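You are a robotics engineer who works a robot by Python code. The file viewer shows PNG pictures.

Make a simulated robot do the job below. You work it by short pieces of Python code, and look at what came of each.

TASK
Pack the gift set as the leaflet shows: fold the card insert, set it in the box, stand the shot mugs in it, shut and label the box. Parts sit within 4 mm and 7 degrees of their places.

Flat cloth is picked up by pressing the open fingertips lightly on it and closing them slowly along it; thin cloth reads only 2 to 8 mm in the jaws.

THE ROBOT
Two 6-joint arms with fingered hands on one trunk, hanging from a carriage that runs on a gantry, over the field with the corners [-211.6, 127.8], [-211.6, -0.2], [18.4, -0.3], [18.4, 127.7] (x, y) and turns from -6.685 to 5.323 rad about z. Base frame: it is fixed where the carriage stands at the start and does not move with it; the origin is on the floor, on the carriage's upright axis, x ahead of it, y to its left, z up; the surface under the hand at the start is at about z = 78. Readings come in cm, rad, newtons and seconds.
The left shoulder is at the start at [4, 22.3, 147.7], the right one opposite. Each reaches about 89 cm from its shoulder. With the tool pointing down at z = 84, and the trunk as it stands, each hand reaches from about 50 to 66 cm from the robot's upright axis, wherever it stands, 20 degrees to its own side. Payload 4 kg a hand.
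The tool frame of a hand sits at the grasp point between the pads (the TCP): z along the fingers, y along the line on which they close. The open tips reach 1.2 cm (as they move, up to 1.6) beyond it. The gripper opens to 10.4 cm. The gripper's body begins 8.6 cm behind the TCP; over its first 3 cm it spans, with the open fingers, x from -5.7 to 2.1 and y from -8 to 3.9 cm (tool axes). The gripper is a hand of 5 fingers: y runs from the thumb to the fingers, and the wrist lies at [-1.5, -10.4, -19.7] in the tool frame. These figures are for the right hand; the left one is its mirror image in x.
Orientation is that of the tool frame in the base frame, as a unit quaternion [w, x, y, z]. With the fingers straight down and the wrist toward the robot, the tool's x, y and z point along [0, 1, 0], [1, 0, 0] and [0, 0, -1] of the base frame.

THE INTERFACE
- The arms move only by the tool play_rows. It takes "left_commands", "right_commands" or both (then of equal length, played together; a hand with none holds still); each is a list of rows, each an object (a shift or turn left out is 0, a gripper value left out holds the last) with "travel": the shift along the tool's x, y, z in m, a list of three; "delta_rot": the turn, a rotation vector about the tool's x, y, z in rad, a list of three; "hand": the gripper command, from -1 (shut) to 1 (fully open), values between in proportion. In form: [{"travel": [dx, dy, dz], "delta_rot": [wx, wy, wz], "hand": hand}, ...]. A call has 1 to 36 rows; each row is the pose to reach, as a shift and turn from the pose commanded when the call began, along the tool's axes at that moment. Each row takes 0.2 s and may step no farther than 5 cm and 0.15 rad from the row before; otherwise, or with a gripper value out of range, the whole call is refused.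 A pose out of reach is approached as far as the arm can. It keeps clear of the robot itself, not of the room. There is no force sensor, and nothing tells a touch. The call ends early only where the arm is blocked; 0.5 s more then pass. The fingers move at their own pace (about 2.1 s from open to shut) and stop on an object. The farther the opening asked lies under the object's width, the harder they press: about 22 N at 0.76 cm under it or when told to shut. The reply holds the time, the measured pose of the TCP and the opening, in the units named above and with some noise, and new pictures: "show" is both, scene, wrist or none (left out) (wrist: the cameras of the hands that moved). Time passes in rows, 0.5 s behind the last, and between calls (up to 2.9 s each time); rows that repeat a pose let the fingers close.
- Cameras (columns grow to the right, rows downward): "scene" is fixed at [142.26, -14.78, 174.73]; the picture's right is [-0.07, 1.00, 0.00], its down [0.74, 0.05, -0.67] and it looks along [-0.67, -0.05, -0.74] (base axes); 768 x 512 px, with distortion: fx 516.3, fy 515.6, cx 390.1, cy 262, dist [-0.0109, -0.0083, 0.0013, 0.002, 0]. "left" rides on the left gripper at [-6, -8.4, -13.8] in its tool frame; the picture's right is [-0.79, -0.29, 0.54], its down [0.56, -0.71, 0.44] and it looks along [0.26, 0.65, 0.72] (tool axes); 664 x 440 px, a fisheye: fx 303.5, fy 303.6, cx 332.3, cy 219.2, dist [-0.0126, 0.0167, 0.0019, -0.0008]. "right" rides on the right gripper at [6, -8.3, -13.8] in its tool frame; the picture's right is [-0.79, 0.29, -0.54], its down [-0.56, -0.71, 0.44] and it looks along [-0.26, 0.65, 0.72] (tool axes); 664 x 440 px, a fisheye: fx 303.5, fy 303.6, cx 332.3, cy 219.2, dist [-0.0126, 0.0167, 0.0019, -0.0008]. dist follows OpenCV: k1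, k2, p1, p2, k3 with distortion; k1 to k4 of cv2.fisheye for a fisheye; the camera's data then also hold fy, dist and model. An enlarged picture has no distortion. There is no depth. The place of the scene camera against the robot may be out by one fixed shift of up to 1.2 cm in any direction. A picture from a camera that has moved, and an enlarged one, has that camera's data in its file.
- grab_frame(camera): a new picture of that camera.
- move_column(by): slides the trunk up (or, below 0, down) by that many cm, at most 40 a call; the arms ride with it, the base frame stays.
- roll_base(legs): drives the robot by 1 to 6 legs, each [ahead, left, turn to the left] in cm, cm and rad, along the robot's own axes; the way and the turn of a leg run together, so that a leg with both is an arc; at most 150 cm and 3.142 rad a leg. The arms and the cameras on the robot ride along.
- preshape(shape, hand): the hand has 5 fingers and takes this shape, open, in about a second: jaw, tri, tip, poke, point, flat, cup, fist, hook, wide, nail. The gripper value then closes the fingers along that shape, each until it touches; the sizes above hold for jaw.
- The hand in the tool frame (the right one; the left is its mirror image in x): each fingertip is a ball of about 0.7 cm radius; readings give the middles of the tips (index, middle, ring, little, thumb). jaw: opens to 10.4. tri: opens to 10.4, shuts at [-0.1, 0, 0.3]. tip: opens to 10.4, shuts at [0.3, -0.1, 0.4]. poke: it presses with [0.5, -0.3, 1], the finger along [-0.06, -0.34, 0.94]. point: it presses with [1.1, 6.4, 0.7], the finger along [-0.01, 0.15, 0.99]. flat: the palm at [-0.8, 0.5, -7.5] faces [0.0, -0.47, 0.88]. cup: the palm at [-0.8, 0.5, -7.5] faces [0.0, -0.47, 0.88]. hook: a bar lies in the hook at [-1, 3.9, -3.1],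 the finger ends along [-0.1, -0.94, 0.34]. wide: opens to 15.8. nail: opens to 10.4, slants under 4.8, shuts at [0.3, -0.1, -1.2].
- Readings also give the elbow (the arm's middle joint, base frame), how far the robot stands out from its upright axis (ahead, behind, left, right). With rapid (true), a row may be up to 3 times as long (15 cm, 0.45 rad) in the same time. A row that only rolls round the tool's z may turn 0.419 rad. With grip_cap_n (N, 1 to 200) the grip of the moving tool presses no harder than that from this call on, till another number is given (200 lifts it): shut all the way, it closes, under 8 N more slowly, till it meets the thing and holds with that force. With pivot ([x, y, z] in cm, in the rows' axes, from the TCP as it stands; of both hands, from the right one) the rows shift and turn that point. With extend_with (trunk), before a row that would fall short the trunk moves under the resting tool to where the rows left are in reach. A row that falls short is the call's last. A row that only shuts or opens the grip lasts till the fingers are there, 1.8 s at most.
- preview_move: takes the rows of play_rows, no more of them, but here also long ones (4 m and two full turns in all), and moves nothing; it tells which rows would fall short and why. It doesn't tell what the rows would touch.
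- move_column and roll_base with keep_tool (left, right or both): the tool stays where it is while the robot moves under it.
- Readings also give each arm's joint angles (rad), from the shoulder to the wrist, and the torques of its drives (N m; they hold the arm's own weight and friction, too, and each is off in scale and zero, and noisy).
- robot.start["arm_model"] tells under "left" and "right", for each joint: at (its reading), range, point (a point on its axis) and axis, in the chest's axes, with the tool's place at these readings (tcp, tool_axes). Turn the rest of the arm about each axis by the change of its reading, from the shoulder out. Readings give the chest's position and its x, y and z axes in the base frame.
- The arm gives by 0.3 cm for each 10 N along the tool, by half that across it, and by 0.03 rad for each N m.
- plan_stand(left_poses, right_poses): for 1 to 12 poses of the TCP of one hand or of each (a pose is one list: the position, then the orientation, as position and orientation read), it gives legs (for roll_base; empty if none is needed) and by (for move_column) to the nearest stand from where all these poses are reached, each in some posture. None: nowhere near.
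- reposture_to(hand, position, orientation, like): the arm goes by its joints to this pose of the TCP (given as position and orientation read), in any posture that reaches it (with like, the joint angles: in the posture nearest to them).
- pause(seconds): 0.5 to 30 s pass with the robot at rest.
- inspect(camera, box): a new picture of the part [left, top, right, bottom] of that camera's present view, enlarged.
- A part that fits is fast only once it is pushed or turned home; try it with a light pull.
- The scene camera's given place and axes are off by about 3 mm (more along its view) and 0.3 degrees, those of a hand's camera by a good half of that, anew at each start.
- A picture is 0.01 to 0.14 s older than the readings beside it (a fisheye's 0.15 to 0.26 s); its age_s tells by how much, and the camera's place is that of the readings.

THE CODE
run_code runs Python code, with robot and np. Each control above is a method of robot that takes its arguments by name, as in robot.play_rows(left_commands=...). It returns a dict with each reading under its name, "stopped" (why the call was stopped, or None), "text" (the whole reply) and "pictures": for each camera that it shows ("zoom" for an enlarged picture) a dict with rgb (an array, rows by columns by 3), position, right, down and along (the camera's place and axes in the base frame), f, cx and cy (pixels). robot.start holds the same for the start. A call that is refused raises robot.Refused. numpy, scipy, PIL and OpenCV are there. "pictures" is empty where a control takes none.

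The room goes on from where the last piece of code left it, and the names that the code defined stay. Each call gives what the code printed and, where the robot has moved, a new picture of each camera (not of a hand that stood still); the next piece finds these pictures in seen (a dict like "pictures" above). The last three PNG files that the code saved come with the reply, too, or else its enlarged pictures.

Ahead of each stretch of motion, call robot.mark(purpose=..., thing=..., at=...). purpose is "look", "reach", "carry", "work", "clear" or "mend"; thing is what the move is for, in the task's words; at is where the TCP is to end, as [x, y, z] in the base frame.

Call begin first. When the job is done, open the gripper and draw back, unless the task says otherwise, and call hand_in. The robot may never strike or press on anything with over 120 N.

Request:
begin()

```text
The code runs in /workdir/runs/start0.
time: 0.0
left_position: [59.25, 42.58, 102.53]
left_orientation: [0.0, 0.707, 0.707, 0.0]
left_finger_gap: 10.34
left_shape: jaw
left_fingertips: [[-1.15, 5.82, 0.3], [0.97, 5.88, 0.43], [3.06, 5.87, -0.06], [5.52, 5.43, -1.81], [-0.02, -5.87, 0.25]]
left_joint angles: [0.372, 0.368, 0.0, 1.396, 0.393, -1.134, -0.07]
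left_joint torques: [14.87, 7.56, -0.47, 6.76, -0.75, 0.69, -0.04]
left_elbow: [18.24, 34.44, 118.92]
right_position: [36.83, -49.73, 102.55]
right_orientation: [0.0, 0.707, 0.707, 0.0]
right_finger_gap: 10.35
right_shape: jaw
right_fingertips: [[1.06, 5.77, 0.32], [-1.02, 5.92, 0.43], [-3.08, 5.93, -0.03], [-5.58, 5.48, -1.73], [0.0, -5.93, 0.25]]
right_joint angles: [-0.761, 1.264, 0.0, 1.934, 0.375, -0.44, 0.918]
right_joint torques: [3.78, 10.45, 0.22, 3.2, -0.8, 0.46, 0.12]
right_elbow: [-1.13, -55.0, 138.41]
trunk travel left (down, up): [-65.0, 15.0]
robot x, y, heading: [0.15, -0.05, 0.001]
stands out: [66.8, 9.4, 48.7, 62.4]
chest position: [0.05, 0.0, 147.83]
chest axes: [[1.0, 0.0, 0.0], [0.0, 1.0, 0.0], [0.0, 0.0, 1.0]]
at 0 s; pictures: scene, right, left
```

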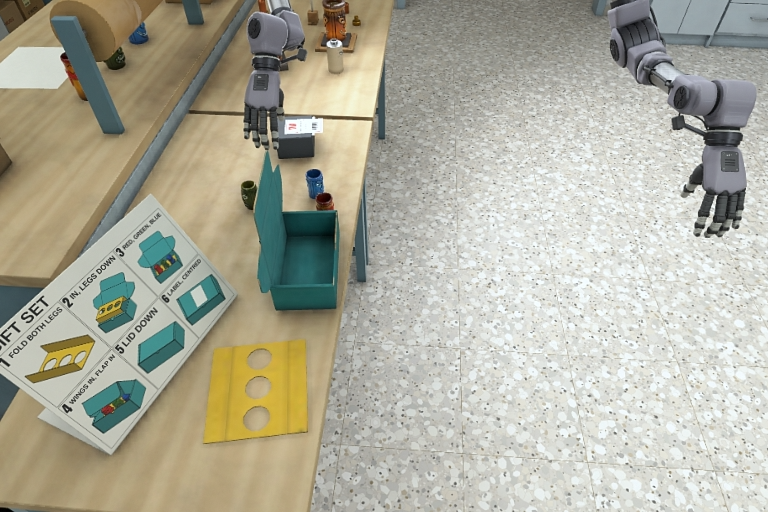

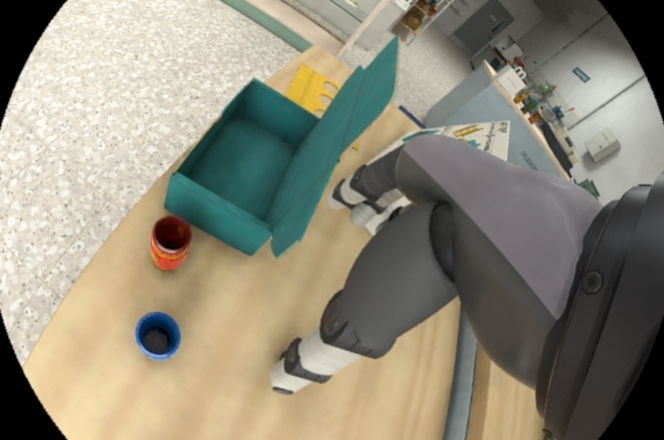

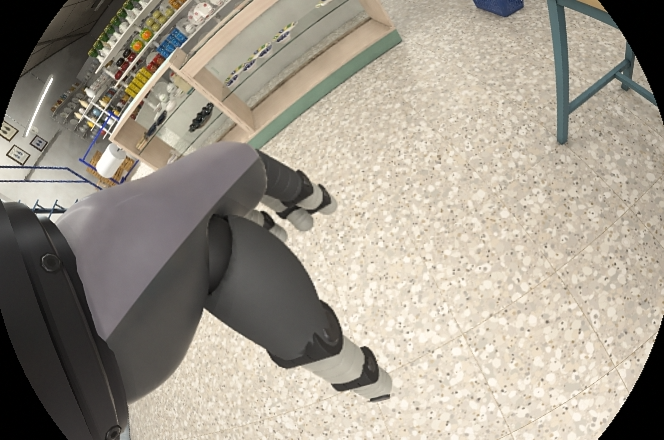

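```python
from PIL import Image
import cv2, json
print(robot.start.keys())
print(robot.start['text'] if 'text' in robot.start else '')
print(json.dumps(robot.start['arm_model'],default=lambda o: np.array(o).tolist()))
def save(p,name):
    Image.fromarray(p['rgb']).save(name)
r=robot.inspect(camera='scene',box=[0,180,250,460])
z=r['pictures']['zoom']; print({k:v for k,v in z.items() if k!='rgb'}, z['rgb'].shape)
save(z,'a.png')
r=robot.inspect(camera='scene',box=[220,100,380,320])
z=r['pictures']['zoom']; save(z,'b.png')
r=robot.inspect(camera='scene',box=[180,320,330,460])
z=r['pictures']['zoom']; save(z,'c.png')
```

```text
dict_keys(['stopped', 'text', 'time', 'left_position', 'left_orientation', 'left_finger_gap', 'left_shape', 'left_fingertips', 'left_joint angles', 'left_joint torques', 'left_elbow', 'right_position', 'right_orientation', 'right_finger_gap', 'right_shape', 'right_fingertips', 'right_joint angles', 'right_joint torques', 'right_elbow', 'trunk travel left (down, up)', 'robot x, y, heading', 'stands out', 'chest position', 'chest axes', 'pictures', 'arm_model'])
time: 0.0
left_position: [59.25, 42.58, 102.53]
left_orientation: [0.0, 0.707, 0.707, 0.0]
left_finger_gap: 10.34
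left_shape: jaw
left_fingertips: [[-1.15, 5.82, 0.3], [0.97, 5.88, 0.43], [3.06, 5.87, -0.06], [5.52, 5.43, -1.81], [-0.02, -5.87, 0.25]]
left_joint angles: [0.372, 0.368, 0.0, 1.396, 0.393, -1.134, -0.07]
left_joint torques: [14.87, 7.56, -0.47, 6.76, -0.75, 0.69, -0.04]
left_elbow: [18.24, 34.44, 118.92]
right_position: [36.83, -49.73, 102.55]
right_orientation: [0.0, 0.707, 0.707, 0.0]
right_finger_gap: 10.35
right_shape: jaw
right_fingertips: [[1.06, 5.77, 0.32], [-1.02, 5.92, 0.43], [-3.08, 5.93, -0.03], [-5.58, 5.48, -1.73], [0.0, -5.93, 0.25]]
right_joint angles: [-0.761, 1.264, 0.0, 1.934, 0.375, -0.44, 0.918]
right_joint torques: [3.78, 10.45, 0.22, 3.2, -0.8, 0.46, 0.12]
right_elbow: [-1.13, -55.0, 138.41]
trunk travel left (down, up): [-65.0, 15.0]
robot x, y, heading: [0.15, -0.05, 0.001]
stands out: [66.8, 9.4, 48.7, 62.4]
chest position: [0.05, 0.0, 147.83]
chest axes: [[1.0, 0.0, 0.0], [0.0, 1.0, 0.0], [0.0, 0.0, 1.0]]
{"left": {"at": [0.37106, 0.36879, 0.0, 1.39574, 0.39305, -1.13377, -0.06946], "range": [[-1.15192, 2.96706], [-0.40143, 2.56563], [0.0, 0.0], [0.03491, 2.51327], [-2.86234, 2.86234], [-2.00713, 2.00713], [-3.00197, 3.00197]], "point": [[4.0, 15.24, 0.0], [4.0, 22.3, 0.0], [7.49, 26.02, -8.97], [18.46, 34.7, -28.81], [28.63, 36.4, -29.56], [48.8, 43.96, -25.5], [52.11, 43.96, -29.9]], "axis": [[0.0, -1.0, 0.0], [0.9319, 0.0, 0.3626], [0.0, 0.0, 0.0], [0.1307, -0.9328, -0.3359], [-0.9766, -0.0628, -0.2057], [0.0553, -0.9976, 0.0417], [-0.6017, 0.0, 0.7987]], "slides": [false, false, false, false, false, false, false], "tcp": [59.24, 42.46, -45.23], "tool_axes": [[0.0001, 1.0, 0.0001], [1.0, -0.0001, -0.0001], [-0.0001, 0.0001, -1.0]]}, "right": {"at": [-0.76079, 1.26414, 0.0, 1.93313, 0.37542, -0.43947, 0.91752], "range": [[-1.15192, 2.96706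], [-0.40143, 2.56563], [0.0, 0.0], [0.03491, 2.51327], [-2.86234, 2.86234], [-2.00713, 2.00713], [-3.00197, 3.00197]], "point": [[4.0, -15.23, 0.0], [4.0, -22.3, 0.0], [1.85, -32.14, -2.26], [-0.97, -55.11, -9.61], [6.64, -54.46, -16.58], [26.38, -51.17, -25.5], [29.69, -51.17, -29.89]], "axis": [[0.0, -1.0, 0.0], [-0.7243, 0.0, 0.6895], [0.0, 0.0, 0.0], [0.6573, -0.3019, 0.6905], [0.751, 0.3379, -0.5672], [0.6343, -0.6077, 0.4778], [0.6017, 0.0001, -0.7987]], "slides": [false, false, false, false, false, false, false], "tcp": [36.82, -49.67, -45.22], "tool_axes": [[-0.0001, 1.0, 0.0001], [1.0, 0.0001, -0.0001], [-0.0001, 0.0001, -1.0]]}}
{'position': array([142.26, -14.78, 174.73]), 'right': array([-0.0685,  0.9976,  0.    ]), 'down': array([ 0.7401,  0.0508, -0.6706]), 'along': array([-0.669 , -0.046 , -0.7418]), 'f': 929.6, 'cx': 727.7, 'cy': 150.5, 'age_s': 0.02} (512, 768, 3)
at 0 s; pictures: a.png, b.png, c.png
```

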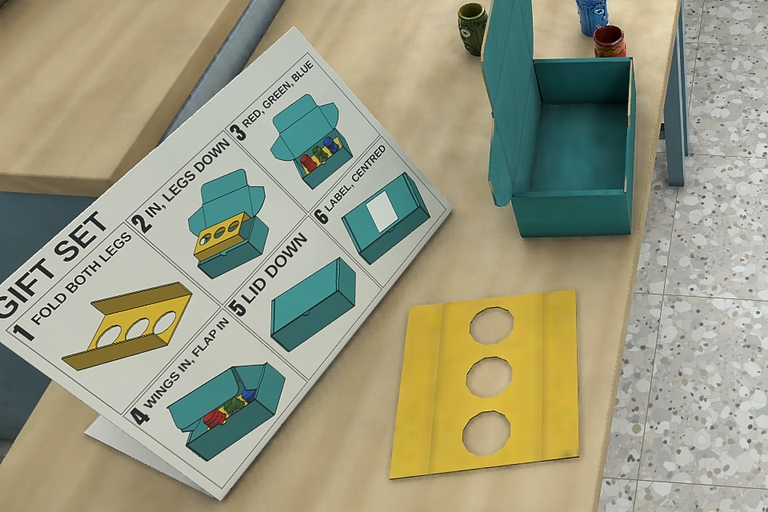

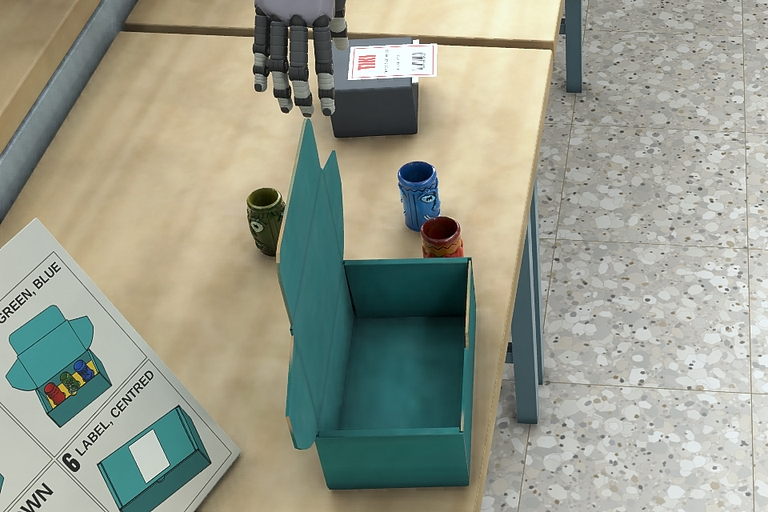

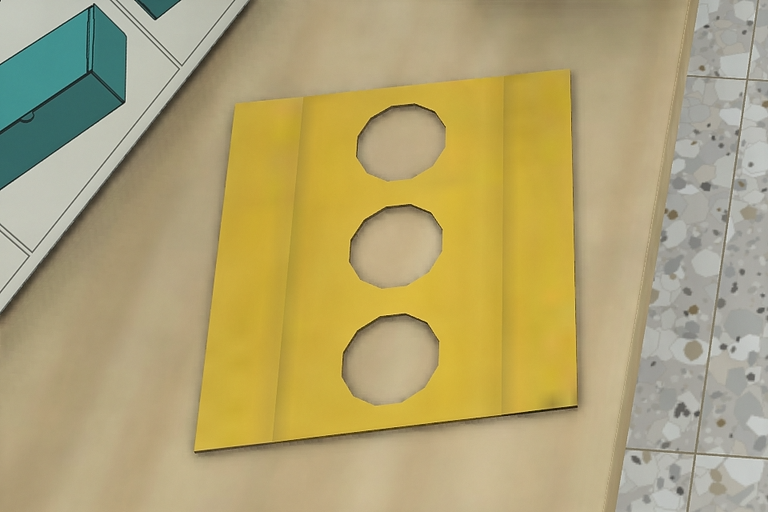

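```python
def zoom(cam,box,name=None):
    r=robot.inspect(camera=cam,box=box); z=r['pictures']['zoom']
    if name: save(z,name)
    return z
Z={}
Z['l1']=zoom('scene',[10,300,130,400],'a.png')
Z['l2']=zoom('scene',[80,250,200,340],'b.png')
Z['l3']=zoom('scene',[120,210,240,340],'c.png')
```

```text
at 0 s; pictures: a.png, b.png, c.png
```

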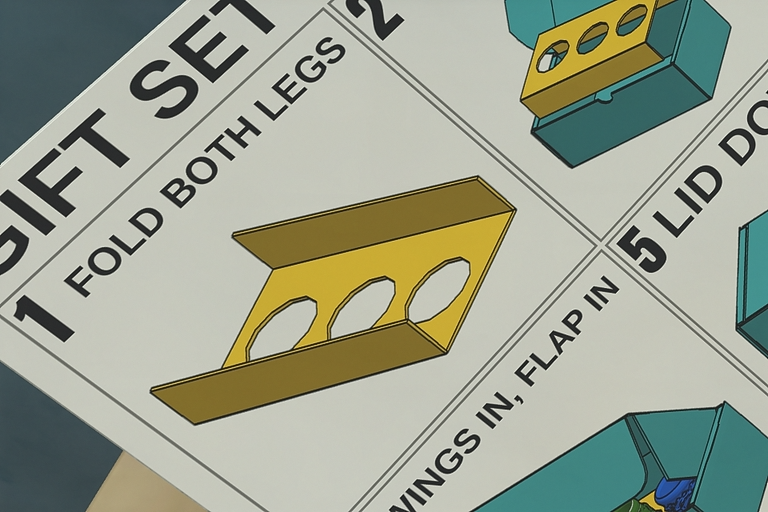

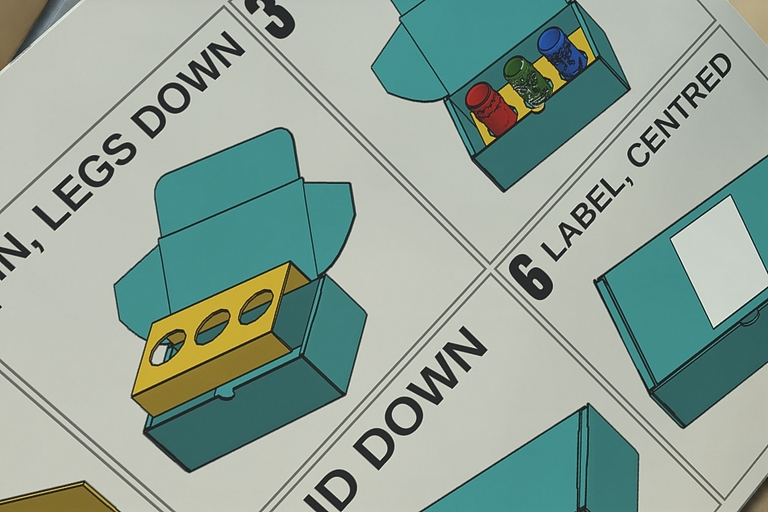

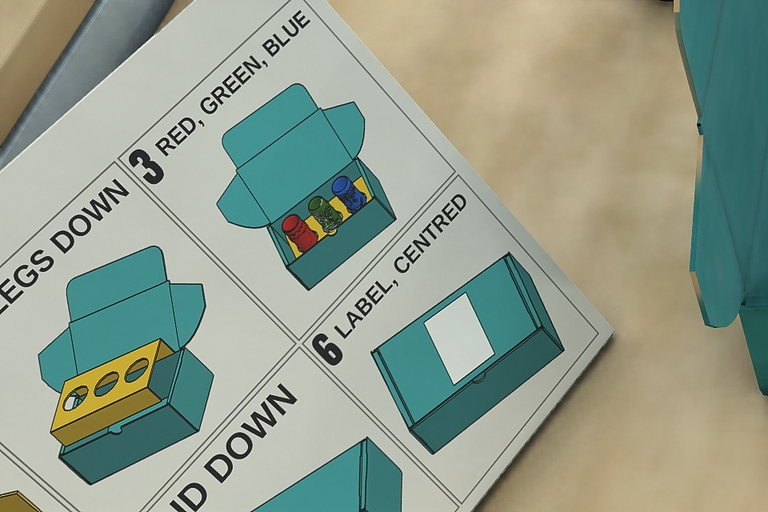

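```python
def ray(p,u,v):
    d=np.array(p['along'])+np.array(p['right'])*(u-p['cx'])/p['f']+np.array(p['down'])*(v-p['cy'])/p['f']
    return d/np.linalg.norm(d)
def proj(p,X):
    X=np.array(X,float)-p['position']
    a=X@p['along']
    return np.stack([p['cx']+p['f']*(X@p['right'])/a,p['cy']+p['f']*(X@p['down'])/a],-1)
def onz(p,u,v,z):
    d=ray(p,u,v); return p['position']+d*(z-p['position'][2])/d[2]
Z['l4']=zoom('scene',[55,365,160,445],'a.png')
Z['l5']=zoom('scene',[130,225,200,290],'b.png')
Z['l6']=zoom('scene',[130,265,235,380],'c.png')
```

```text
at 0 s; pictures: a.png, b.png, c.png
```

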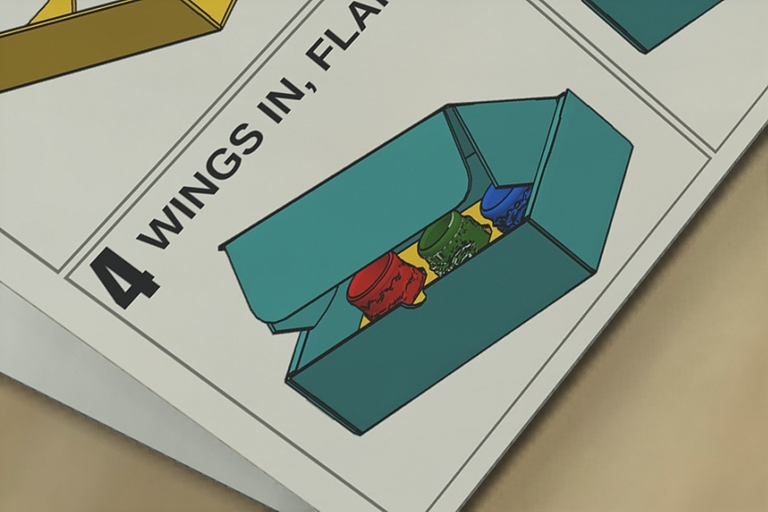

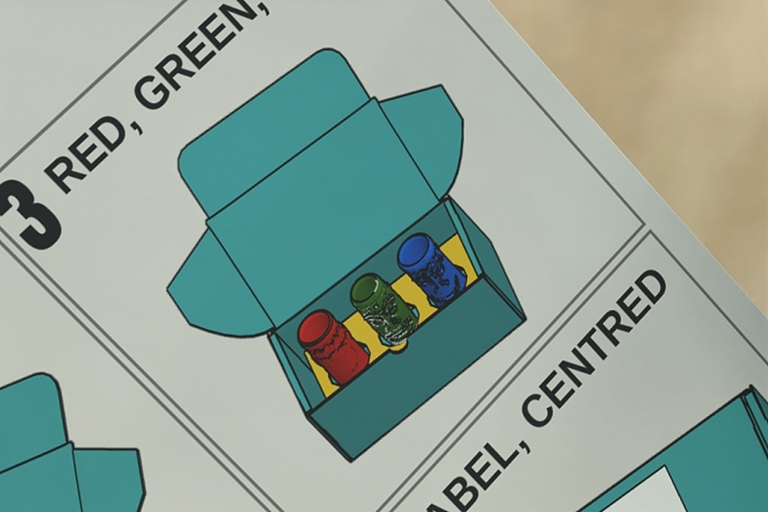

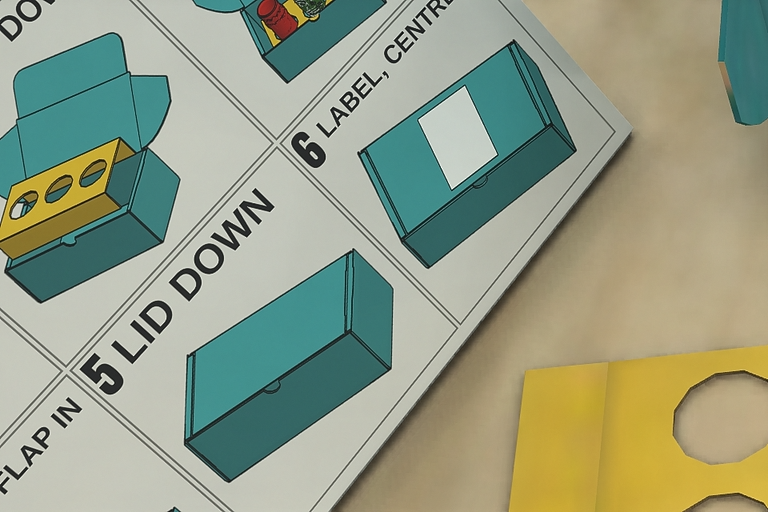

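```python
Z['box']=zoom('scene',[240,140,360,320],'a.png')
Z['mug']=zoom('scene',[230,160,350,230],'b.png')
Z['lab']=zoom('scene',[255,100,345,170],'c.png')
Z['ins']=zoom('scene',[180,320,330,460])
```

```text
at 0 s; pictures: a.png, b.png, c.png
```

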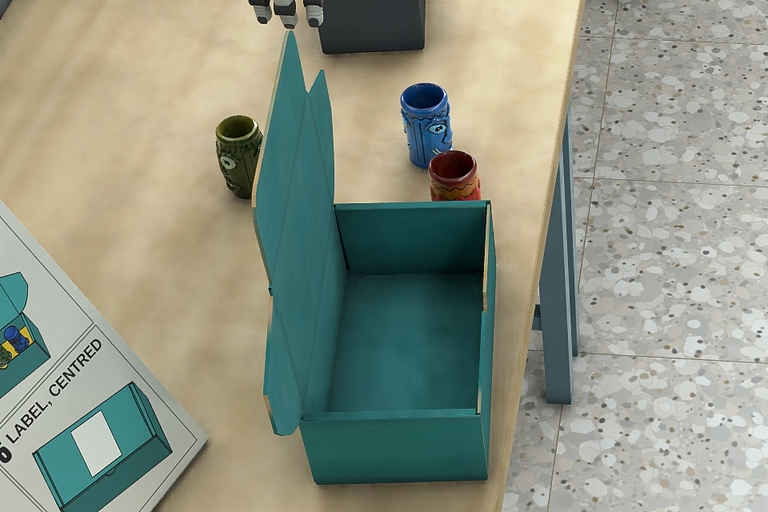

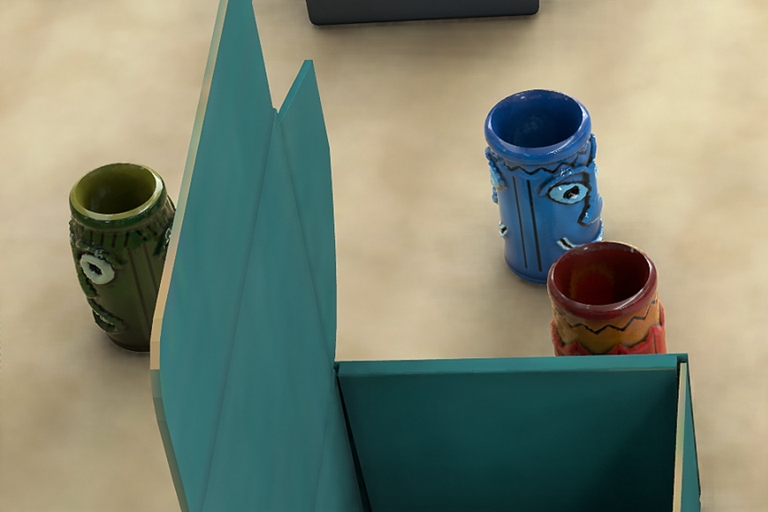

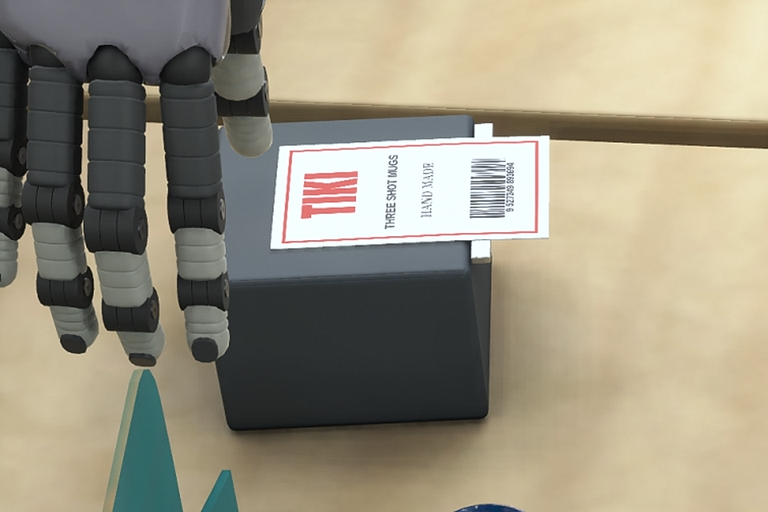

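```python
Z['rbox']=zoom('right',[140,30,420,280],'a.png')
Z['rmug']=zoom('right',[100,200,230,380],'b.png')
Z['rins']=zoom('right',[260,40,380,140],'c.png')
for k in ['rbox','rmug','rins']:
    print({a:b for a,b in Z[k].items() if a!='rgb'},Z[k]['rgb'].shape)
P=Z['ins']
for n,uv in dict(a=(235,103),b=(570,69),c=(577,406),d=(195,451),f1=(303,97),f2=(273,441),g1=(504,76),g2=(502,414),h1=(401,142),h2=(396,246),h3=(390,359),e1=(697,0),e2=(615,511)).items():
    print(n,onz(P,*uv,78.15).round(2))
P=Z['box']
for n,uv in dict(b1=(317,484),b2=(487,479)).items():
    print(n,onz(P,*uv,78).round(2))
```

```text
{'position': array([ 28.55, -43.64, 116.36]), 'right': array([ 0.2899, -0.7882,  0.543 ]), 'down': array([-0.7037, -0.5601, -0.4372]), 'along': array([ 0.6487, -0.2553, -0.717 ]), 'f': 543.4, 'cx': 475.9, 'cy': 501.6, 'age_s': 0.228} (664, 664, 3)
{'position': array([ 28.55, -43.64, 116.36]), 'right': array([ 0.2899, -0.7882,  0.543 ]), 'down': array([-0.7037, -0.5601, -0.4372]), 'along': array([ 0.6487, -0.2553, -0.717 ]), 'f': 790.1, 'cx': 905.0, 'cy': 62.6, 'age_s': 0.228} (664, 664, 3)
{'position': array([ 28.55, -43.64, 116.36]), 'right': array([ 0.2899, -0.7882,  0.543 ]), 'down': array([-0.7037, -0.5601, -0.4372]), 'along': array([ 0.6487, -0.2553, -0.717 ]), 'f': 1449.9, 'cx': 402.1, 'cy': 1024.0, 'age_s': 0.228} (664, 664, 3)
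a [ 83.28 -57.64  78.15]
b [ 79.49 -37.93  78.15]
c [100.67 -33.74  78.15]
d [104.48 -53.36  78.15]
f1 [ 82.58 -53.67  78.15]
f2 [103.67 -49.42  78.15]
g1 [ 80.26 -41.85  78.15]
g2 [101.38 -37.65  78.15]
h1 [ 85.27 -47.01  78.15]
h2 [ 92.01 -45.67  78.15]
h3 [ 98.73 -44.36  78.15]
e1 [ 73.83 -30.86  78.15]
e2 [106.1  -30.8   78.15]
b1 [ 71.96 -46.24  78.  ]
b2 [ 70.49 -32.36  78.  ]
at 0 s; pictures: a.png, b.png, c.png
```

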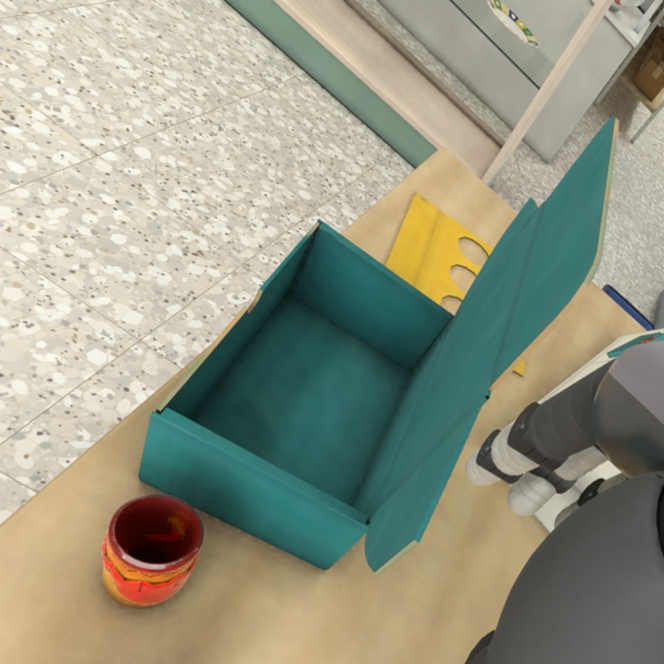

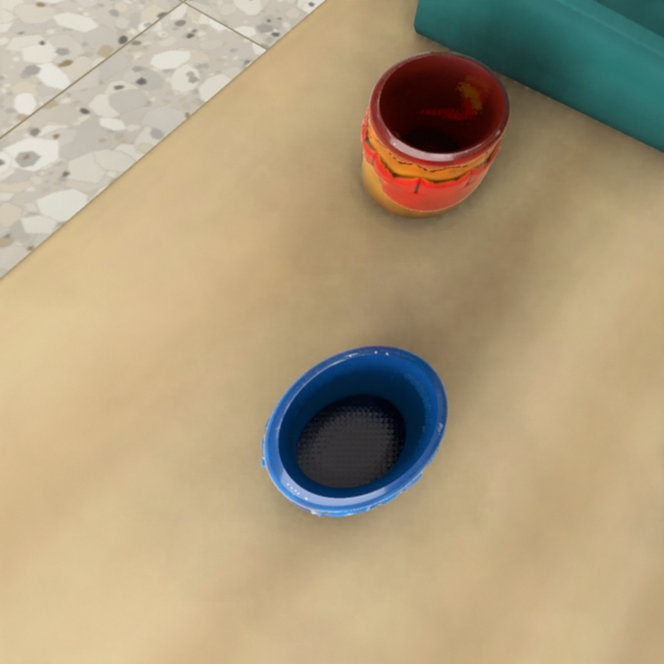

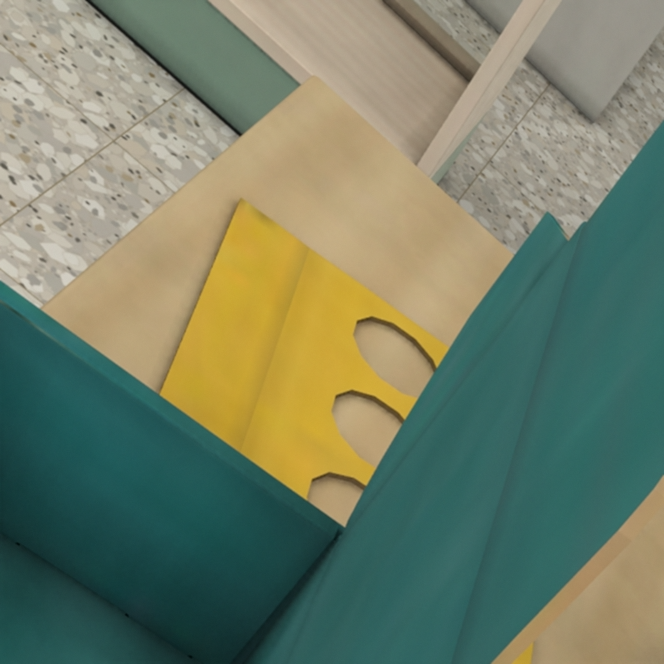

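```python
def tri(*obs):
    A=np.zeros((3,3));b=np.zeros(3);L=[]
    for p,u,v in obs:
        d=ray(p,u,v);M=np.eye(3)-np.outer(d,d);A+=M;b+=M@p['position'];L.append((M,p['position']))
    X=np.linalg.solve(A,b)
    return X.round(2),[round(float(np.linalg.norm(M@(X-o))),2) for M,o in L]
S,Rr=Z['box'],Z['rbox']
print('top +x front',tri((S,481,412),(Rr,320,220)))
print('top +x back',tri((S,301,416),(Rr,454,315)))
print('top -x front',tri((S,490,201),(Rr,152,412)))
print('top -x back',tri((S,334,205),(Rr,366,525)))
print('lid top -x',tri((S,307,93),(Rr,487,397)))
print('lid top +x',tri((S,271,291),(Rr,538,207)))
print('wing -x tip',tri((S,323,70),(Rr,417,543)))
print('wing +x tip',tri((S,268,298),(Rr,531,199)))
print('ins c',tri((Z['ins'],577,406),(Z['rins'],242,199)))
print('ins a',tri((Z['ins'],235,103),(Rr,523,377)))
print('red top',tri((Z['mug'],602,279),(Z['rmug'],439,108)))
print('blue top',tri((Z['mug'],538,126),(Z['rmug'],357,430)))
for n,uv in dict(bf=(139,480),bb=(327,570)).items(): print(n,onz(Rr,*uv,78).round(2))
print(onz(Z['rins'],242,199,78.2), onz(Z['rins'],315,75,78))
```

```text
top +x front (array([ 70.76, -31.94,  87.06]), [0.14, 0.14])
top +x back (array([ 72.27, -45.53,  87.18]), [0.35, 0.35])
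top -x front (array([ 46.51, -34.54,  87.04]), [0.19, 0.19])
top -x back (array([ 48.07, -48.12,  87.01]), [0.32, 0.32])
lid top -x (array([ 49.15, -48.13, 100.24]), [0.24, 0.24])
lid top +x (array([ 71.13, -45.71,  99.77]), [0.42, 0.42])
wing -x tip (array([ 42.01, -48.9 ,  97.13]), [0.2, 0.2])
wing +x tip (array([ 71.84, -45.36,  99.71]), [0.82, 0.82])
ins c (array([100.92, -33.27,  78.85]), [0.33, 0.33])
ins a (array([ 83.78, -56.91,  78.85]), [0.39, 0.39])
red top (array([ 41.08, -38.8 ,  86.06]), [0.23, 0.23])
blue top (array([ 31.41, -43.11,  86.07]), [0.2, 0.2])
bf [ 46.95 -34.18  78.  ]
bb [ 48.57 -48.22  78.  ]
[102.03197437 -32.77165462  78.2       ] [118.92318784 -30.50868439  78.        ]
at 0 s; pictures: none, as the robot has not moved
```

```python
import time
from scipy.spatial.transform import Rotation as Rot, Slerp
from scipy.optimize import least_squares
AM=robot.start['arm_model']
def q2R(q): return Rot.from_quat([q[1],q[2],q[3],q[0]]).as_matrix()
def R2q(R):
    q=Rot.from_matrix(R).as_quat(); return [q[3],q[0],q[1],q[2]]
def rv(v): return Rot.from_rotvec(np.array(v,float)).as_matrix()
def Rz(a): return rv([0,0,a])
def Rx(a): return rv([a,0,0])
def Ry(a): return rv([0,a,0])
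def rod(ax,a):
    K=np.array([[0,-ax[2],ax[1]],[ax[2],0,-ax[0]],[-ax[1],ax[0],0]]);return np.eye(3)+np.sin(a)*K+(1-np.cos(a))*K@K
for h in AM:
    m=AM[h]; m['_p']=np.array(m['point'],float); a=np.array(m['axis'],float); m['_a']=a/np.maximum(np.linalg.norm(a,axis=1,keepdims=True),1e-9)
def fk(h,q,pts=False):
    m=AM[h];R=np.eye(3);t=np.zeros(3);P=[]
    for i in range(7):
        p=m['_p'][i];P.append(R@p+t)
        if i==2: continue
        Ri=rod(m['_a'][i],q[i]-m['at'][i]); t=t+R@(p-Ri@p); R=R@Ri
    T=R@np.array(m['tcp'])+t; O=R@np.array(m['tool_axes']).T
    return (T,O,np.array(P)) if pts else (T,O)
for h in AM:
    T,O,P=fk(h,[0]*7,True); print(h,T.round(1),O.round(2),P.round(1))
Z['lh']=zoom('scene',[650,70,768,250],'a.png')
Z['rh']=zoom('scene',[220,40,320,160],'b.png')
```

```text
left [  0.5  27.1 -87.3] [[ 0.   0.8 -0.6]
 [ 1.  -0.  -0. ]
 [-0.  -0.6 -0.8]] [[  4.   15.2   0. ]
 [  4.   22.3   0. ]
 [  4.   22.3 -10.3]
 [  7.   22.3 -34.4]
 [  4.   22.3 -44.3]
 [  4.   28.6 -65.3]
 [  4.   28.6 -70.8]]
right [  0.5 -27.1 -87.3] [[ 0.   0.8 -0.6]
 [ 1.   0.   0. ]
 [ 0.  -0.6 -0.8]] [[  4.  -15.2   0. ]
 [  4.  -22.3   0. ]
 [  4.  -22.3 -10.3]
 [  7.  -22.3 -34.4]
 [  4.  -22.3 -44.3]
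 [  4.  -28.6 -65.3]
 [  4.  -28.6 -70.8]]
at 0 s; pictures: a.png, b.png
```

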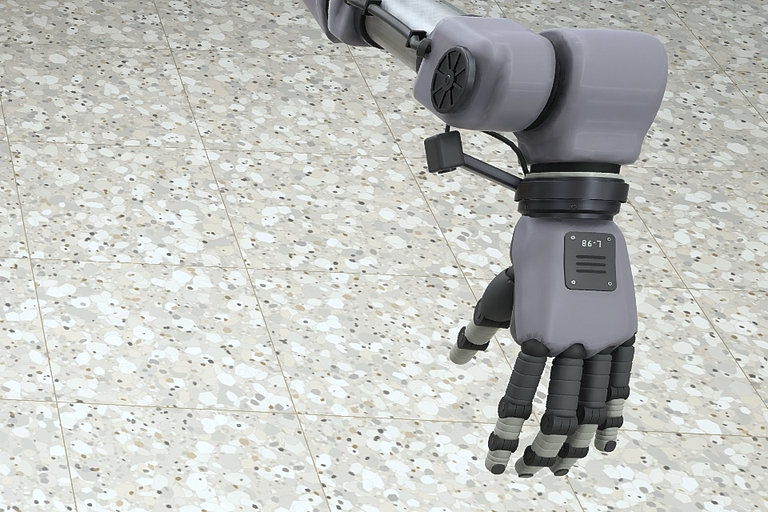

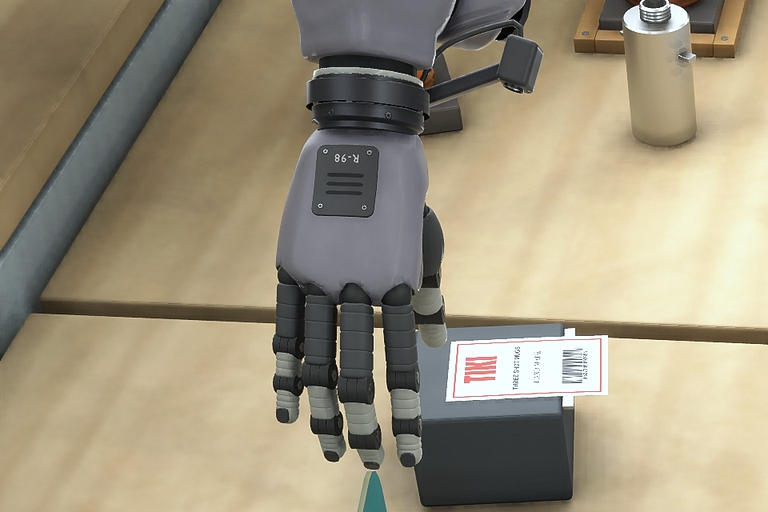

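```python
ST=dict(robot.start)
def pose(h,s=None):
    s=s or ST
    return np.array(s[h+'_position'],float),q2R(s[h+'_orientation'])
def tips(h,s=None):
    s=s or ST
    p,R=pose(h,s); return p+np.array(s[h+'_fingertips'])@R.T
def overlay(p,pts,name,r=None,lines=None):
    im=np.ascontiguousarray(p['rgb']).copy()
    for X in pts:
        u,v=proj(p,X); 
        if r:
            rr=r*p['f']/((np.array(X)-p['position'])@p['along']); cv2.circle(im,(int(round(u*8)),int(round(v*8))),int(rr*8),(255,0,0),1,cv2.LINE_AA,3)
        cv2.circle(im,(int(round(u*8)),int(round(v*8))),10,(255,0,0),-1,cv2.LINE_AA,3)
    for L in (lines or []):
        uv=proj(p,np.array(L)); cv2.polylines(im,[np.round(uv*8).astype(np.int32)],False,(255,0,255),1,cv2.LINE_AA,3)
    Image.fromarray(im).save(name)
Z['lh']=zoom('scene',[670,170,768,245])
Z['rh']=zoom('scene',[230,100,300,160])
overlay(Z['lh'],tips('left'),'a.png',0.7)
overlay(Z['rh'],tips('right'),'b.png',0.7)
Z['rf']=zoom('right',[250,150,430,410])
overlay(Z['rf'],tips('right'),'c.png',0.7)
print(proj(Z['lh'],tips('left')).round(1),proj(Z['rh'],tips('right')).round(1),Z['lh']['f'],Z['rh']['f'])
```

```text
[[236.6 436.8]
 [308.9 444.9]
 [389.5 436.2]
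 [499.6 386.8]
 [151.9 178.3]] [[480.8 416.8]
 [407.1 420.3]
 [331.5 403.8]
 [235.1 339.4]
 [530.3 180.8]] 3484.2 4354.0
at 0 s; pictures: a.png, b.png, c.png
```

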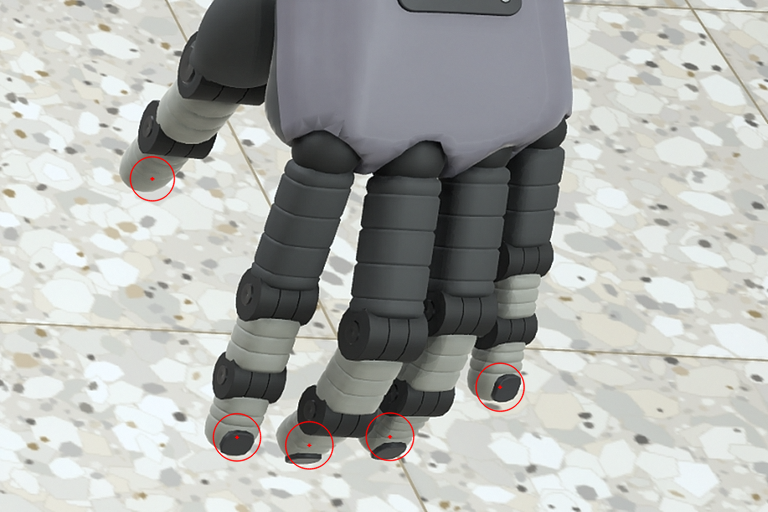

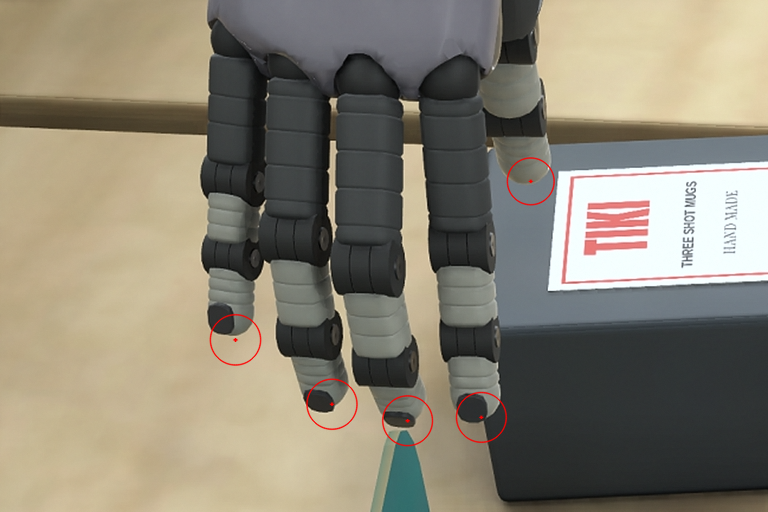

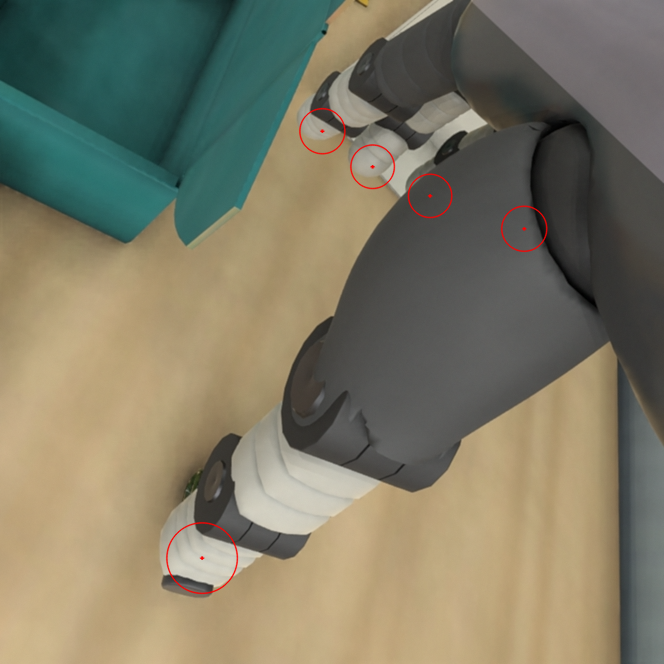

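```python
IDX=[0,1,3,4,5,6]
def ik(h,p,R,stand,q0):
    bx,by,hd,cz=stand; B=Rz(hd); pc=B.T@(np.array(p,float)-[bx,by,cz]); Rc=B.T@R
    m=AM[h]; rg=np.array(m['range'])[IDX]; q=np.array(q0,float).copy()
    for it in range(60):
        Rr=np.eye(3);t=np.zeros(3);ax=[];pt=[]
        for i in IDX:
            pp=m['_p'][i]; pt.append(Rr@pp+t); ax.append(Rr@m['_a'][i])
            Ri=rod(m['_a'][i],q[i]-m['at'][i]); t=t+Rr@(pp-Ri@pp); Rr=Rr@Ri
        T=Rr@np.array(m['tcp'])+t;O=Rr@np.array(m['tool_axes']).T
        e=np.r_[pc-T,20*Rot.from_matrix(Rc@O.T).as_rotvec()]
        if np.linalg.norm(e)<0.02: break
        ax=np.array(ax);pt=np.array(pt)
        J=np.vstack([np.cross(ax,T-pt).T,20*ax.T])
        dq=J.T@np.linalg.solve(J@J.T+0.5*np.eye(6),e); dq*=min(1,0.4/np.abs(dq).max())
        q[IDX]=np.clip(q[IDX]+dq,rg[:,0]+0.02,rg[:,1]-0.02)
    T,O,P=fk(h,q,True)
    return q,float(np.linalg.norm(e)),P@B.T+[bx,by,cz]
def frame(z,y):
    z=np.array(z,float);z/=np.linalg.norm(z);y=np.array(y,float);y=y-z*(y@z);y/=np.linalg.norm(y)
    return np.stack([np.cross(y,z),y,z],1)
D=np.radians
def dirv(a): return np.array([np.cos(D(a)),np.sin(D(a)),0])
def down(a,tilt=0): # y heading a (deg), tilt forward
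    y=dirv(a); return frame(np.array([0,0,-1])*np.cos(D(tilt))+y*np.sin(D(tilt)),y)
qL=np.array(ST['left_joint angles']);qR=np.array(ST['right_joint angles'])
def show(h,p,R,stand,q0,tag=''):
    q,e,P=ik(h,p,R,stand,q0); print(tag,h,'err %.2f'%e,'q',q[IDX].round(2),'elb',P[3].round(0),'wr',P[5].round(0)); return q
full=robot.grab_frame(camera='scene')['pictures']['scene']
print({k:v for k,v in full.items() if k!='rgb'})
for n,uv in dict(leaf1=(237,296),leaf2=(110,455),green=(250,206),disp1=(280,158),disp2=(314,157),post=(112,133),rail=(100,235),rail2=(190,110),seam=(372,119)).items(): print(n,onz(full,*uv,78).round(1))
for hd,cz in [(-10,108),(-10,114),(-15,114),(-20,114),(-20,118)]:
    st=(18.4,-0.2,D(hd),cz); print('---',hd,cz)
    show('right',[84,-32.6,79.5],down(-20),st,[0.8,0,0,1,0,-1,0],'hold')
    for a in (-90,-80):
        z=dirv(a)
        show('left',[84,-28,77],frame(z,dirv(a+90)),st,[0.6,0,0,1,0,0,0],'push%d'%a)
        show('left',[84,-27,78.3],frame(z,[0,0,-1]),st,[0.6,0,0,1,0,0,0],'pinch%d'%a)
```

```text
{'position': array([142.26, -14.78, 174.73]), 'right': array([-0.0685,  0.9976,  0.    ]), 'down': array([ 0.7401,  0.0508, -0.6706]), 'along': array([-0.669 , -0.046 , -0.7418]), 'f': 516.3, 'cx': 390.1, 'cy': 262.0, 'fy': 515.6, 'dist': array([-0.0109, -0.0083,  0.0013,  0.002 ,  0.    ]), 'model': 'radial', 'age_s': 0.02}
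leaf1 [ 68.4 -56.4  78. ]
leaf2 [107.6 -70.2  78. ]
green [ 36.6 -61.4  78. ]
disp1 [ 14.2 -57.7  78. ]
disp2 [ 12.9 -47.3  78. ]
post [   4.6 -115.2   78. ]
rail [ 50.7 -98.2  78. ]
rail2 [-10.6 -94.3  78. ]
seam [ -9.4 -31.3  78. ]
--- -10 108
hold right err 0.00 q [ 0.82 -0.17  1.21 -0.28 -1.41  0.22] elb [ 46. -22.  87.] wr [ 74. -30.  99.]
push-90 left err 0.00 q [ 0.65 -0.38  0.89  1.26 -0.52  0.02] elb [45.  5. 84.] wr [74. -8. 76.]
pinch-90 left err 0.00 q [ 1.05 -0.36  0.55  0.67 -1.23  1.92] elb [53.  4. 95.] wr [82. -7. 89.]
push-80 left err 6.42 q [ 0.54 -0.38  1.03  1.04 -0.34  0.14] elb [43.  5. 82.] wr [72. -6. 74.]
pinch-80 left err 3.78 q [ 0.85 -0.38  0.89  0.48 -1.23  2.14] elb [50.  4. 89.] wr [80. -5. 88.]
--- -10 114
hold right err 0.00 q [ 0.75 -0.17  1.14 -0.28 -1.27  0.25] elb [ 44. -22.  91.] wr [ 74. -30.  99.]
push-90 left err 1.90 q [ 0.87 -0.26  0.31  2.05 -0.56 -0.74] elb [52.  7. 95.] wr [73. -8. 76.]
pinch-90 left err 1.76 q [ 0.97 -0.34  0.53  0.66 -1.15  1.87] elb [52.  5. 98.] wr [81. -6. 89.]
push-80 left err 0.02 q [ 0.73 -0.32  0.51  2.1  -0.41 -0.82] elb [48.  6. 92.] wr [ 70. -10.  76.]
pinch-80 left err 0.96 q [ 0.89 -0.38  0.63  0.57 -1.05  2.  ] elb [50.  4. 96.] wr [79. -7. 89.]
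--- -15 114
hold right err 0.00 q [ 0.82 -0.26  1.   -0.33 -1.2   0.24] elb [ 44. -21.  93.] wr [ 74. -30.  99.]
push-90 left err 0.02 q [ 0.7  -0.23  0.66  1.75 -0.51 -0.41] elb [49.  7. 90.] wr [74. -8. 76.]
pinch-90 left err 0.00 q [ 0.98 -0.27  0.53  0.73 -1.15  1.84] elb [54.  4. 98.] wr [83. -7. 89.]
push-80 left err 0.01 q [ 0.57 -0.3   0.86  1.69 -0.32 -0.39] elb [45.  5. 88.] wr [ 70. -10.  76.]
pinch-80 left err 0.00 q [ 0.78 -0.33  0.87  0.55 -1.14  2.08] elb [49.  3. 93.] wr [79. -8. 89.]
--- -20 114
hold right err 0.01 q [ 0.88 -0.34  0.84 -0.36 -1.12  0.25] elb [ 44. -21.  96.] wr [ 74. -30.  99.]
push-90 left err 0.02 q [ 0.57 -0.18  0.91  1.58 -0.47 -0.18] elb [47.  6. 87.] wr [74. -8. 76.]
pinch-90 left err 0.00 q [ 0.83 -0.19  0.83  0.71 -1.26  1.95] elb [53.  4. 93.] wr [83. -7. 89.]
push-80 left err 0.01 q [ 0.49 -0.25  1.03  1.5  -0.28 -0.16] elb [44.  5. 86.] wr [ 70. -10.  76.]
pinch-80 left err 0.00 q [ 0.7  -0.25  1.04  0.56 -1.19  2.14] elb [49.  3. 90.] wr [79. -8. 89.]
--- -20 118
hold right err 0.02 q [ 0.87 -0.32  0.74 -0.37 -1.01  0.28] elb [ 44. -21.  99.] wr [ 74. -30.  99.]
push-90 left err 0.39 q [ 0.8  -0.11  0.31  2.22 -0.63 -0.84] elb [54.  7. 96.] wr [73. -8. 76.]
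pinch-90 left err 0.01 q [ 0.9  -0.18  0.58  0.78 -1.12  1.82] elb [54.  4. 99.] wr [82. -7. 89.]
push-80 left err 0.01 q [ 0.62 -0.16  0.62  2.3  -0.42 -0.91] elb [49.  7. 92.] wr [ 70. -10.  76.]
pinch-80 left err 0.00 q [ 0.71 -0.23  0.89  0.61 -1.08  2.05] elb [50.  4. 95.] wr [79. -8. 89.]
at 0 s; pictures: none, as the robot has not moved
```

```python
CMD={h:list(pose(h)) for h in ('left','right')}
for h in CMD: CMD[h][1]=down(0)
GR={'left':1.0,'right':1.0}
def upd(r):
    for k,v in r.items():
        if k not in('pictures','text'): ST[k]=v
    return r
def stand():
    x,y,hd=ST['robot x, y, heading']; c=ST['chest position']; return (c[0],c[1],hd,c[2])
def ang(A,B): return float(np.linalg.norm(Rot.from_matrix(A.T@B).as_rotvec()))
def slerp(A,B,t): return A@rv(Rot.from_matrix(A.T@B).as_rotvec()*t)
def dense(start,wps,smooth=0.0):
    # wps: list of (p,R,g); returns dense list, with rounded corners
    P=[];prev=start
    for w in wps:
        w=(np.array(w[0],float),w[1],prev[2] if len(w)<3 or w[2] is None else w[2])
        c=max(np.linalg.norm(w[0]-prev[0])/4.0,ang(prev[1],w[1])/0.125,abs(w[2]-prev[2])/0.25,0.05)
        n=max(1,int(np.ceil(c*10)))
        for i in range(1,n+1):
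            t=i/n;P.append((prev[0]*(1-t)+w[0]*t,slerp(prev[1],w[1],t),prev[2]*(1-t)+w[2]*t))
        prev=w
    P=[start]+P
    k=int(smooth*10)
    if k>0:
        Q=[]
        for i in range(len(P)):
            m=min(k,i,len(P)-1-i); seg=P[i-m:i+m+1]
            Q.append((np.mean([s[0] for s in seg],0),Rot.from_matrix([s[1] for s in seg]).mean().as_matrix(),np.mean([s[2] for s in seg])))
        P=Q
    return P
def path(h,wps,n=None,speed=1.0,smooth=0.0,ease=True):
    P=dense((CMD[h][0],CMD[h][1],GR[h]),wps,smooth)
    L=(len(P)-1)/10
    if n is None: n=max(1,int(np.ceil(L/speed))+(2 if ease and L/speed>3 else 0))
    w=np.ones(n)
    if ease and n>5: w[0]=w[-1]=0.35; w[1]=w[-2]=0.75
    s=np.cumsum(w)/w.sum()*(len(P)-1); out=[]
    for x in s:
        i=min(int(x),len(P)-2);t=x-i
        out.append((P[i][0]*(1-t)+P[i+1][0]*t,slerp(P[i][1],P[i+1][1],t),P[i][2]*(1-t)+P[i+1][2]*t))
    return out
def rows(h,seq):
    p0,R0=CMD[h]
    return [dict(travel=(R0.T@(np.array(p)-p0)/100).tolist(),delta_rot=Rot.from_matrix(R0.T@R).as_rotvec().tolist(),hand=float(np.clip(g,-1,1))) for p,R,g in seq]
def mk(L,R_):
    n=max(len(L or []),len(R_ or []));kw={}
    for h,s in(('left',L),('right',R_)):
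        if s: kw[h+'_commands']=rows(h,list(s)+[s[-1]]*(n-len(s)))
    return kw
def prev(L=None,R=None):
    r=robot.preview_move(**mk(L,R)); print(r['text']); return r
def rep(h):
    p,Rm=pose(h)
    print(h,'pos',p.round(2),'err',(p-CMD[h][0]).round(2),'rot err',Rot.from_matrix(Rm@CMD[h][1].T).as_rotvec().round(3),'gap',ST[h+'_finger_gap'],'\n   q',ST[h+'_joint angles'],'tau',ST[h+'_joint torques'],'elb',ST[h+'_elbow'])
def play(L=None,R=None,quiet=False,**kw):
    r=upd(robot.play_rows(**mk(L,R),**kw))
    for h,s in(('left',L),('right',R)):
        if s:
            CMD[h]=[np.array(s[-1][0],float),s[-1][1]];GR[h]=float(s[-1][2])
            if not quiet: rep(h)
    if r['stopped']: print('STOPPED',r['stopped'],r['text'])
    return r
def sim(h,seq,st=None,q0=None,every=3):
    st=st or stand();q=np.array(ST[h+'_joint angles'] if q0 is None else q0,float);worst=0;jump=0
    for i,(p,R,g) in enumerate(seq):
        q2,e,P=ik(h,p,R,st,q);worst=max(worst,e);jump=max(jump,np.abs(q2-q).max());q=q2
        if every and (i%every==every-1 or i==len(seq)-1 or e>0.3): print('  ',i,np.round(p,1),'e%.1f'%e,q[IDX].round(2),'elb',P[3].round(0),'wr',P[5].round(0))
    print(h,'rows',len(seq),'worst %.2f jump %.2f'%(worst,jump));return q
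def lean(a,t): # z down, y heading a, wrist leaned to -x_tool by t deg
    return down(a)@Ry(D(t))
r=robot.grab_frame(camera='scene'); print(r.keys())
R0d=lean(-103,17); print(R0d.round(2))
for hd,cz in [(-68,112),(-72,113),(-76,113)]:
    st=(18.4,-0.2,D(hd),cz);print(hd,cz)
    q=show('left',[91,-45.9,79.2],R0d,st,qL,'start')
    show('left',[91,-45.9,90],R0d,st,qL,'hover')
    show('left',[88,-43,106],R0d,st,qL,'high')
    show('left',[88,-43,106],R0d,(18.4,-0.2,D(hd),147.8),qL,'high148')
    show('left',[84,-37,79.2],down(-21),st,q,'end')
```

```text
dict_keys(['stopped', 'text', 'taken', 'pictures'])
[[ 0.93 -0.22  0.28]
 [-0.22 -0.97 -0.07]
 [ 0.29  0.   -0.96]]
-68 112
start left err 0.01 q [ 0.93  0.45  0.86  0.63 -1.22 -1.03] elb [ 64. -15.  96.] wr [ 89. -35.  99.]
hover left err 0.00 q [ 1.04  0.47  0.99  0.6  -1.44 -0.93] elb [ 65. -16.  99.] wr [ 89. -35. 109.]
high left err 0.00 q [ 1.23  0.48  1.19  0.57 -1.8  -0.8 ] elb [ 67. -17. 105.] wr [ 86. -32. 125.]
high148 left err 0.00 q [ 0.68  0.44  1.    0.68 -1.1  -1.  ] elb [ 62. -10. 125.] wr [ 86. -32. 125.]
end left err 0.00 q [ 0.52  0.32  1.51 -0.13 -1.55  0.7 ] elb [58. -9. 85.] wr [ 75. -32.  99.]
-72 113
start left err 0.00 q [ 0.81  0.55  0.97  0.71 -1.21 -0.97] elb [ 65. -14.  95.] wr [ 89. -35.  99.]
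hover left err 0.00 q [ 0.93  0.59  1.1   0.68 -1.44 -0.87] elb [ 67. -15.  98.] wr [ 89. -35. 109.]
high left err 0.00 q [ 1.14  0.61  1.3   0.67 -1.81 -0.73] elb [ 68. -16. 104.] wr [ 86. -32. 125.]
high148 left err 0.00 q [ 0.57  0.55  1.11  0.75 -1.09 -0.93] elb [ 64.  -9. 125.] wr [ 86. -32. 125.]
end left err 0.00 q [ 0.42  0.44  1.58 -0.04 -1.56  0.79] elb [60. -7. 86.] wr [ 75. -32.  99.]
-76 113
start left err 0.00 q [ 0.69  0.67  1.08  0.8  -1.21 -0.89] elb [ 66. -12.  94.] wr [ 89. -35.  99.]
hover left err 0.00 q [ 0.82  0.72  1.2   0.79 -1.43 -0.8 ] elb [ 68. -14.  98.] wr [ 89. -35. 109.]
high left err 0.00 q [ 1.05  0.76  1.39  0.79 -1.8  -0.66] elb [ 70. -15. 103.] wr [ 86. -32. 125.]
high148 left err 0.00 q [ 0.45  0.66  1.2   0.84 -1.06 -0.84] elb [ 65.  -8. 125.] wr [ 86. -32. 125.]
end left err 0.01 q [ 0.31  0.59  1.66  0.07 -1.57  0.91] elb [62. -5. 87.] wr [ 75. -32.  99.]
at 0 s; pictures: none, as the robot has not moved
```

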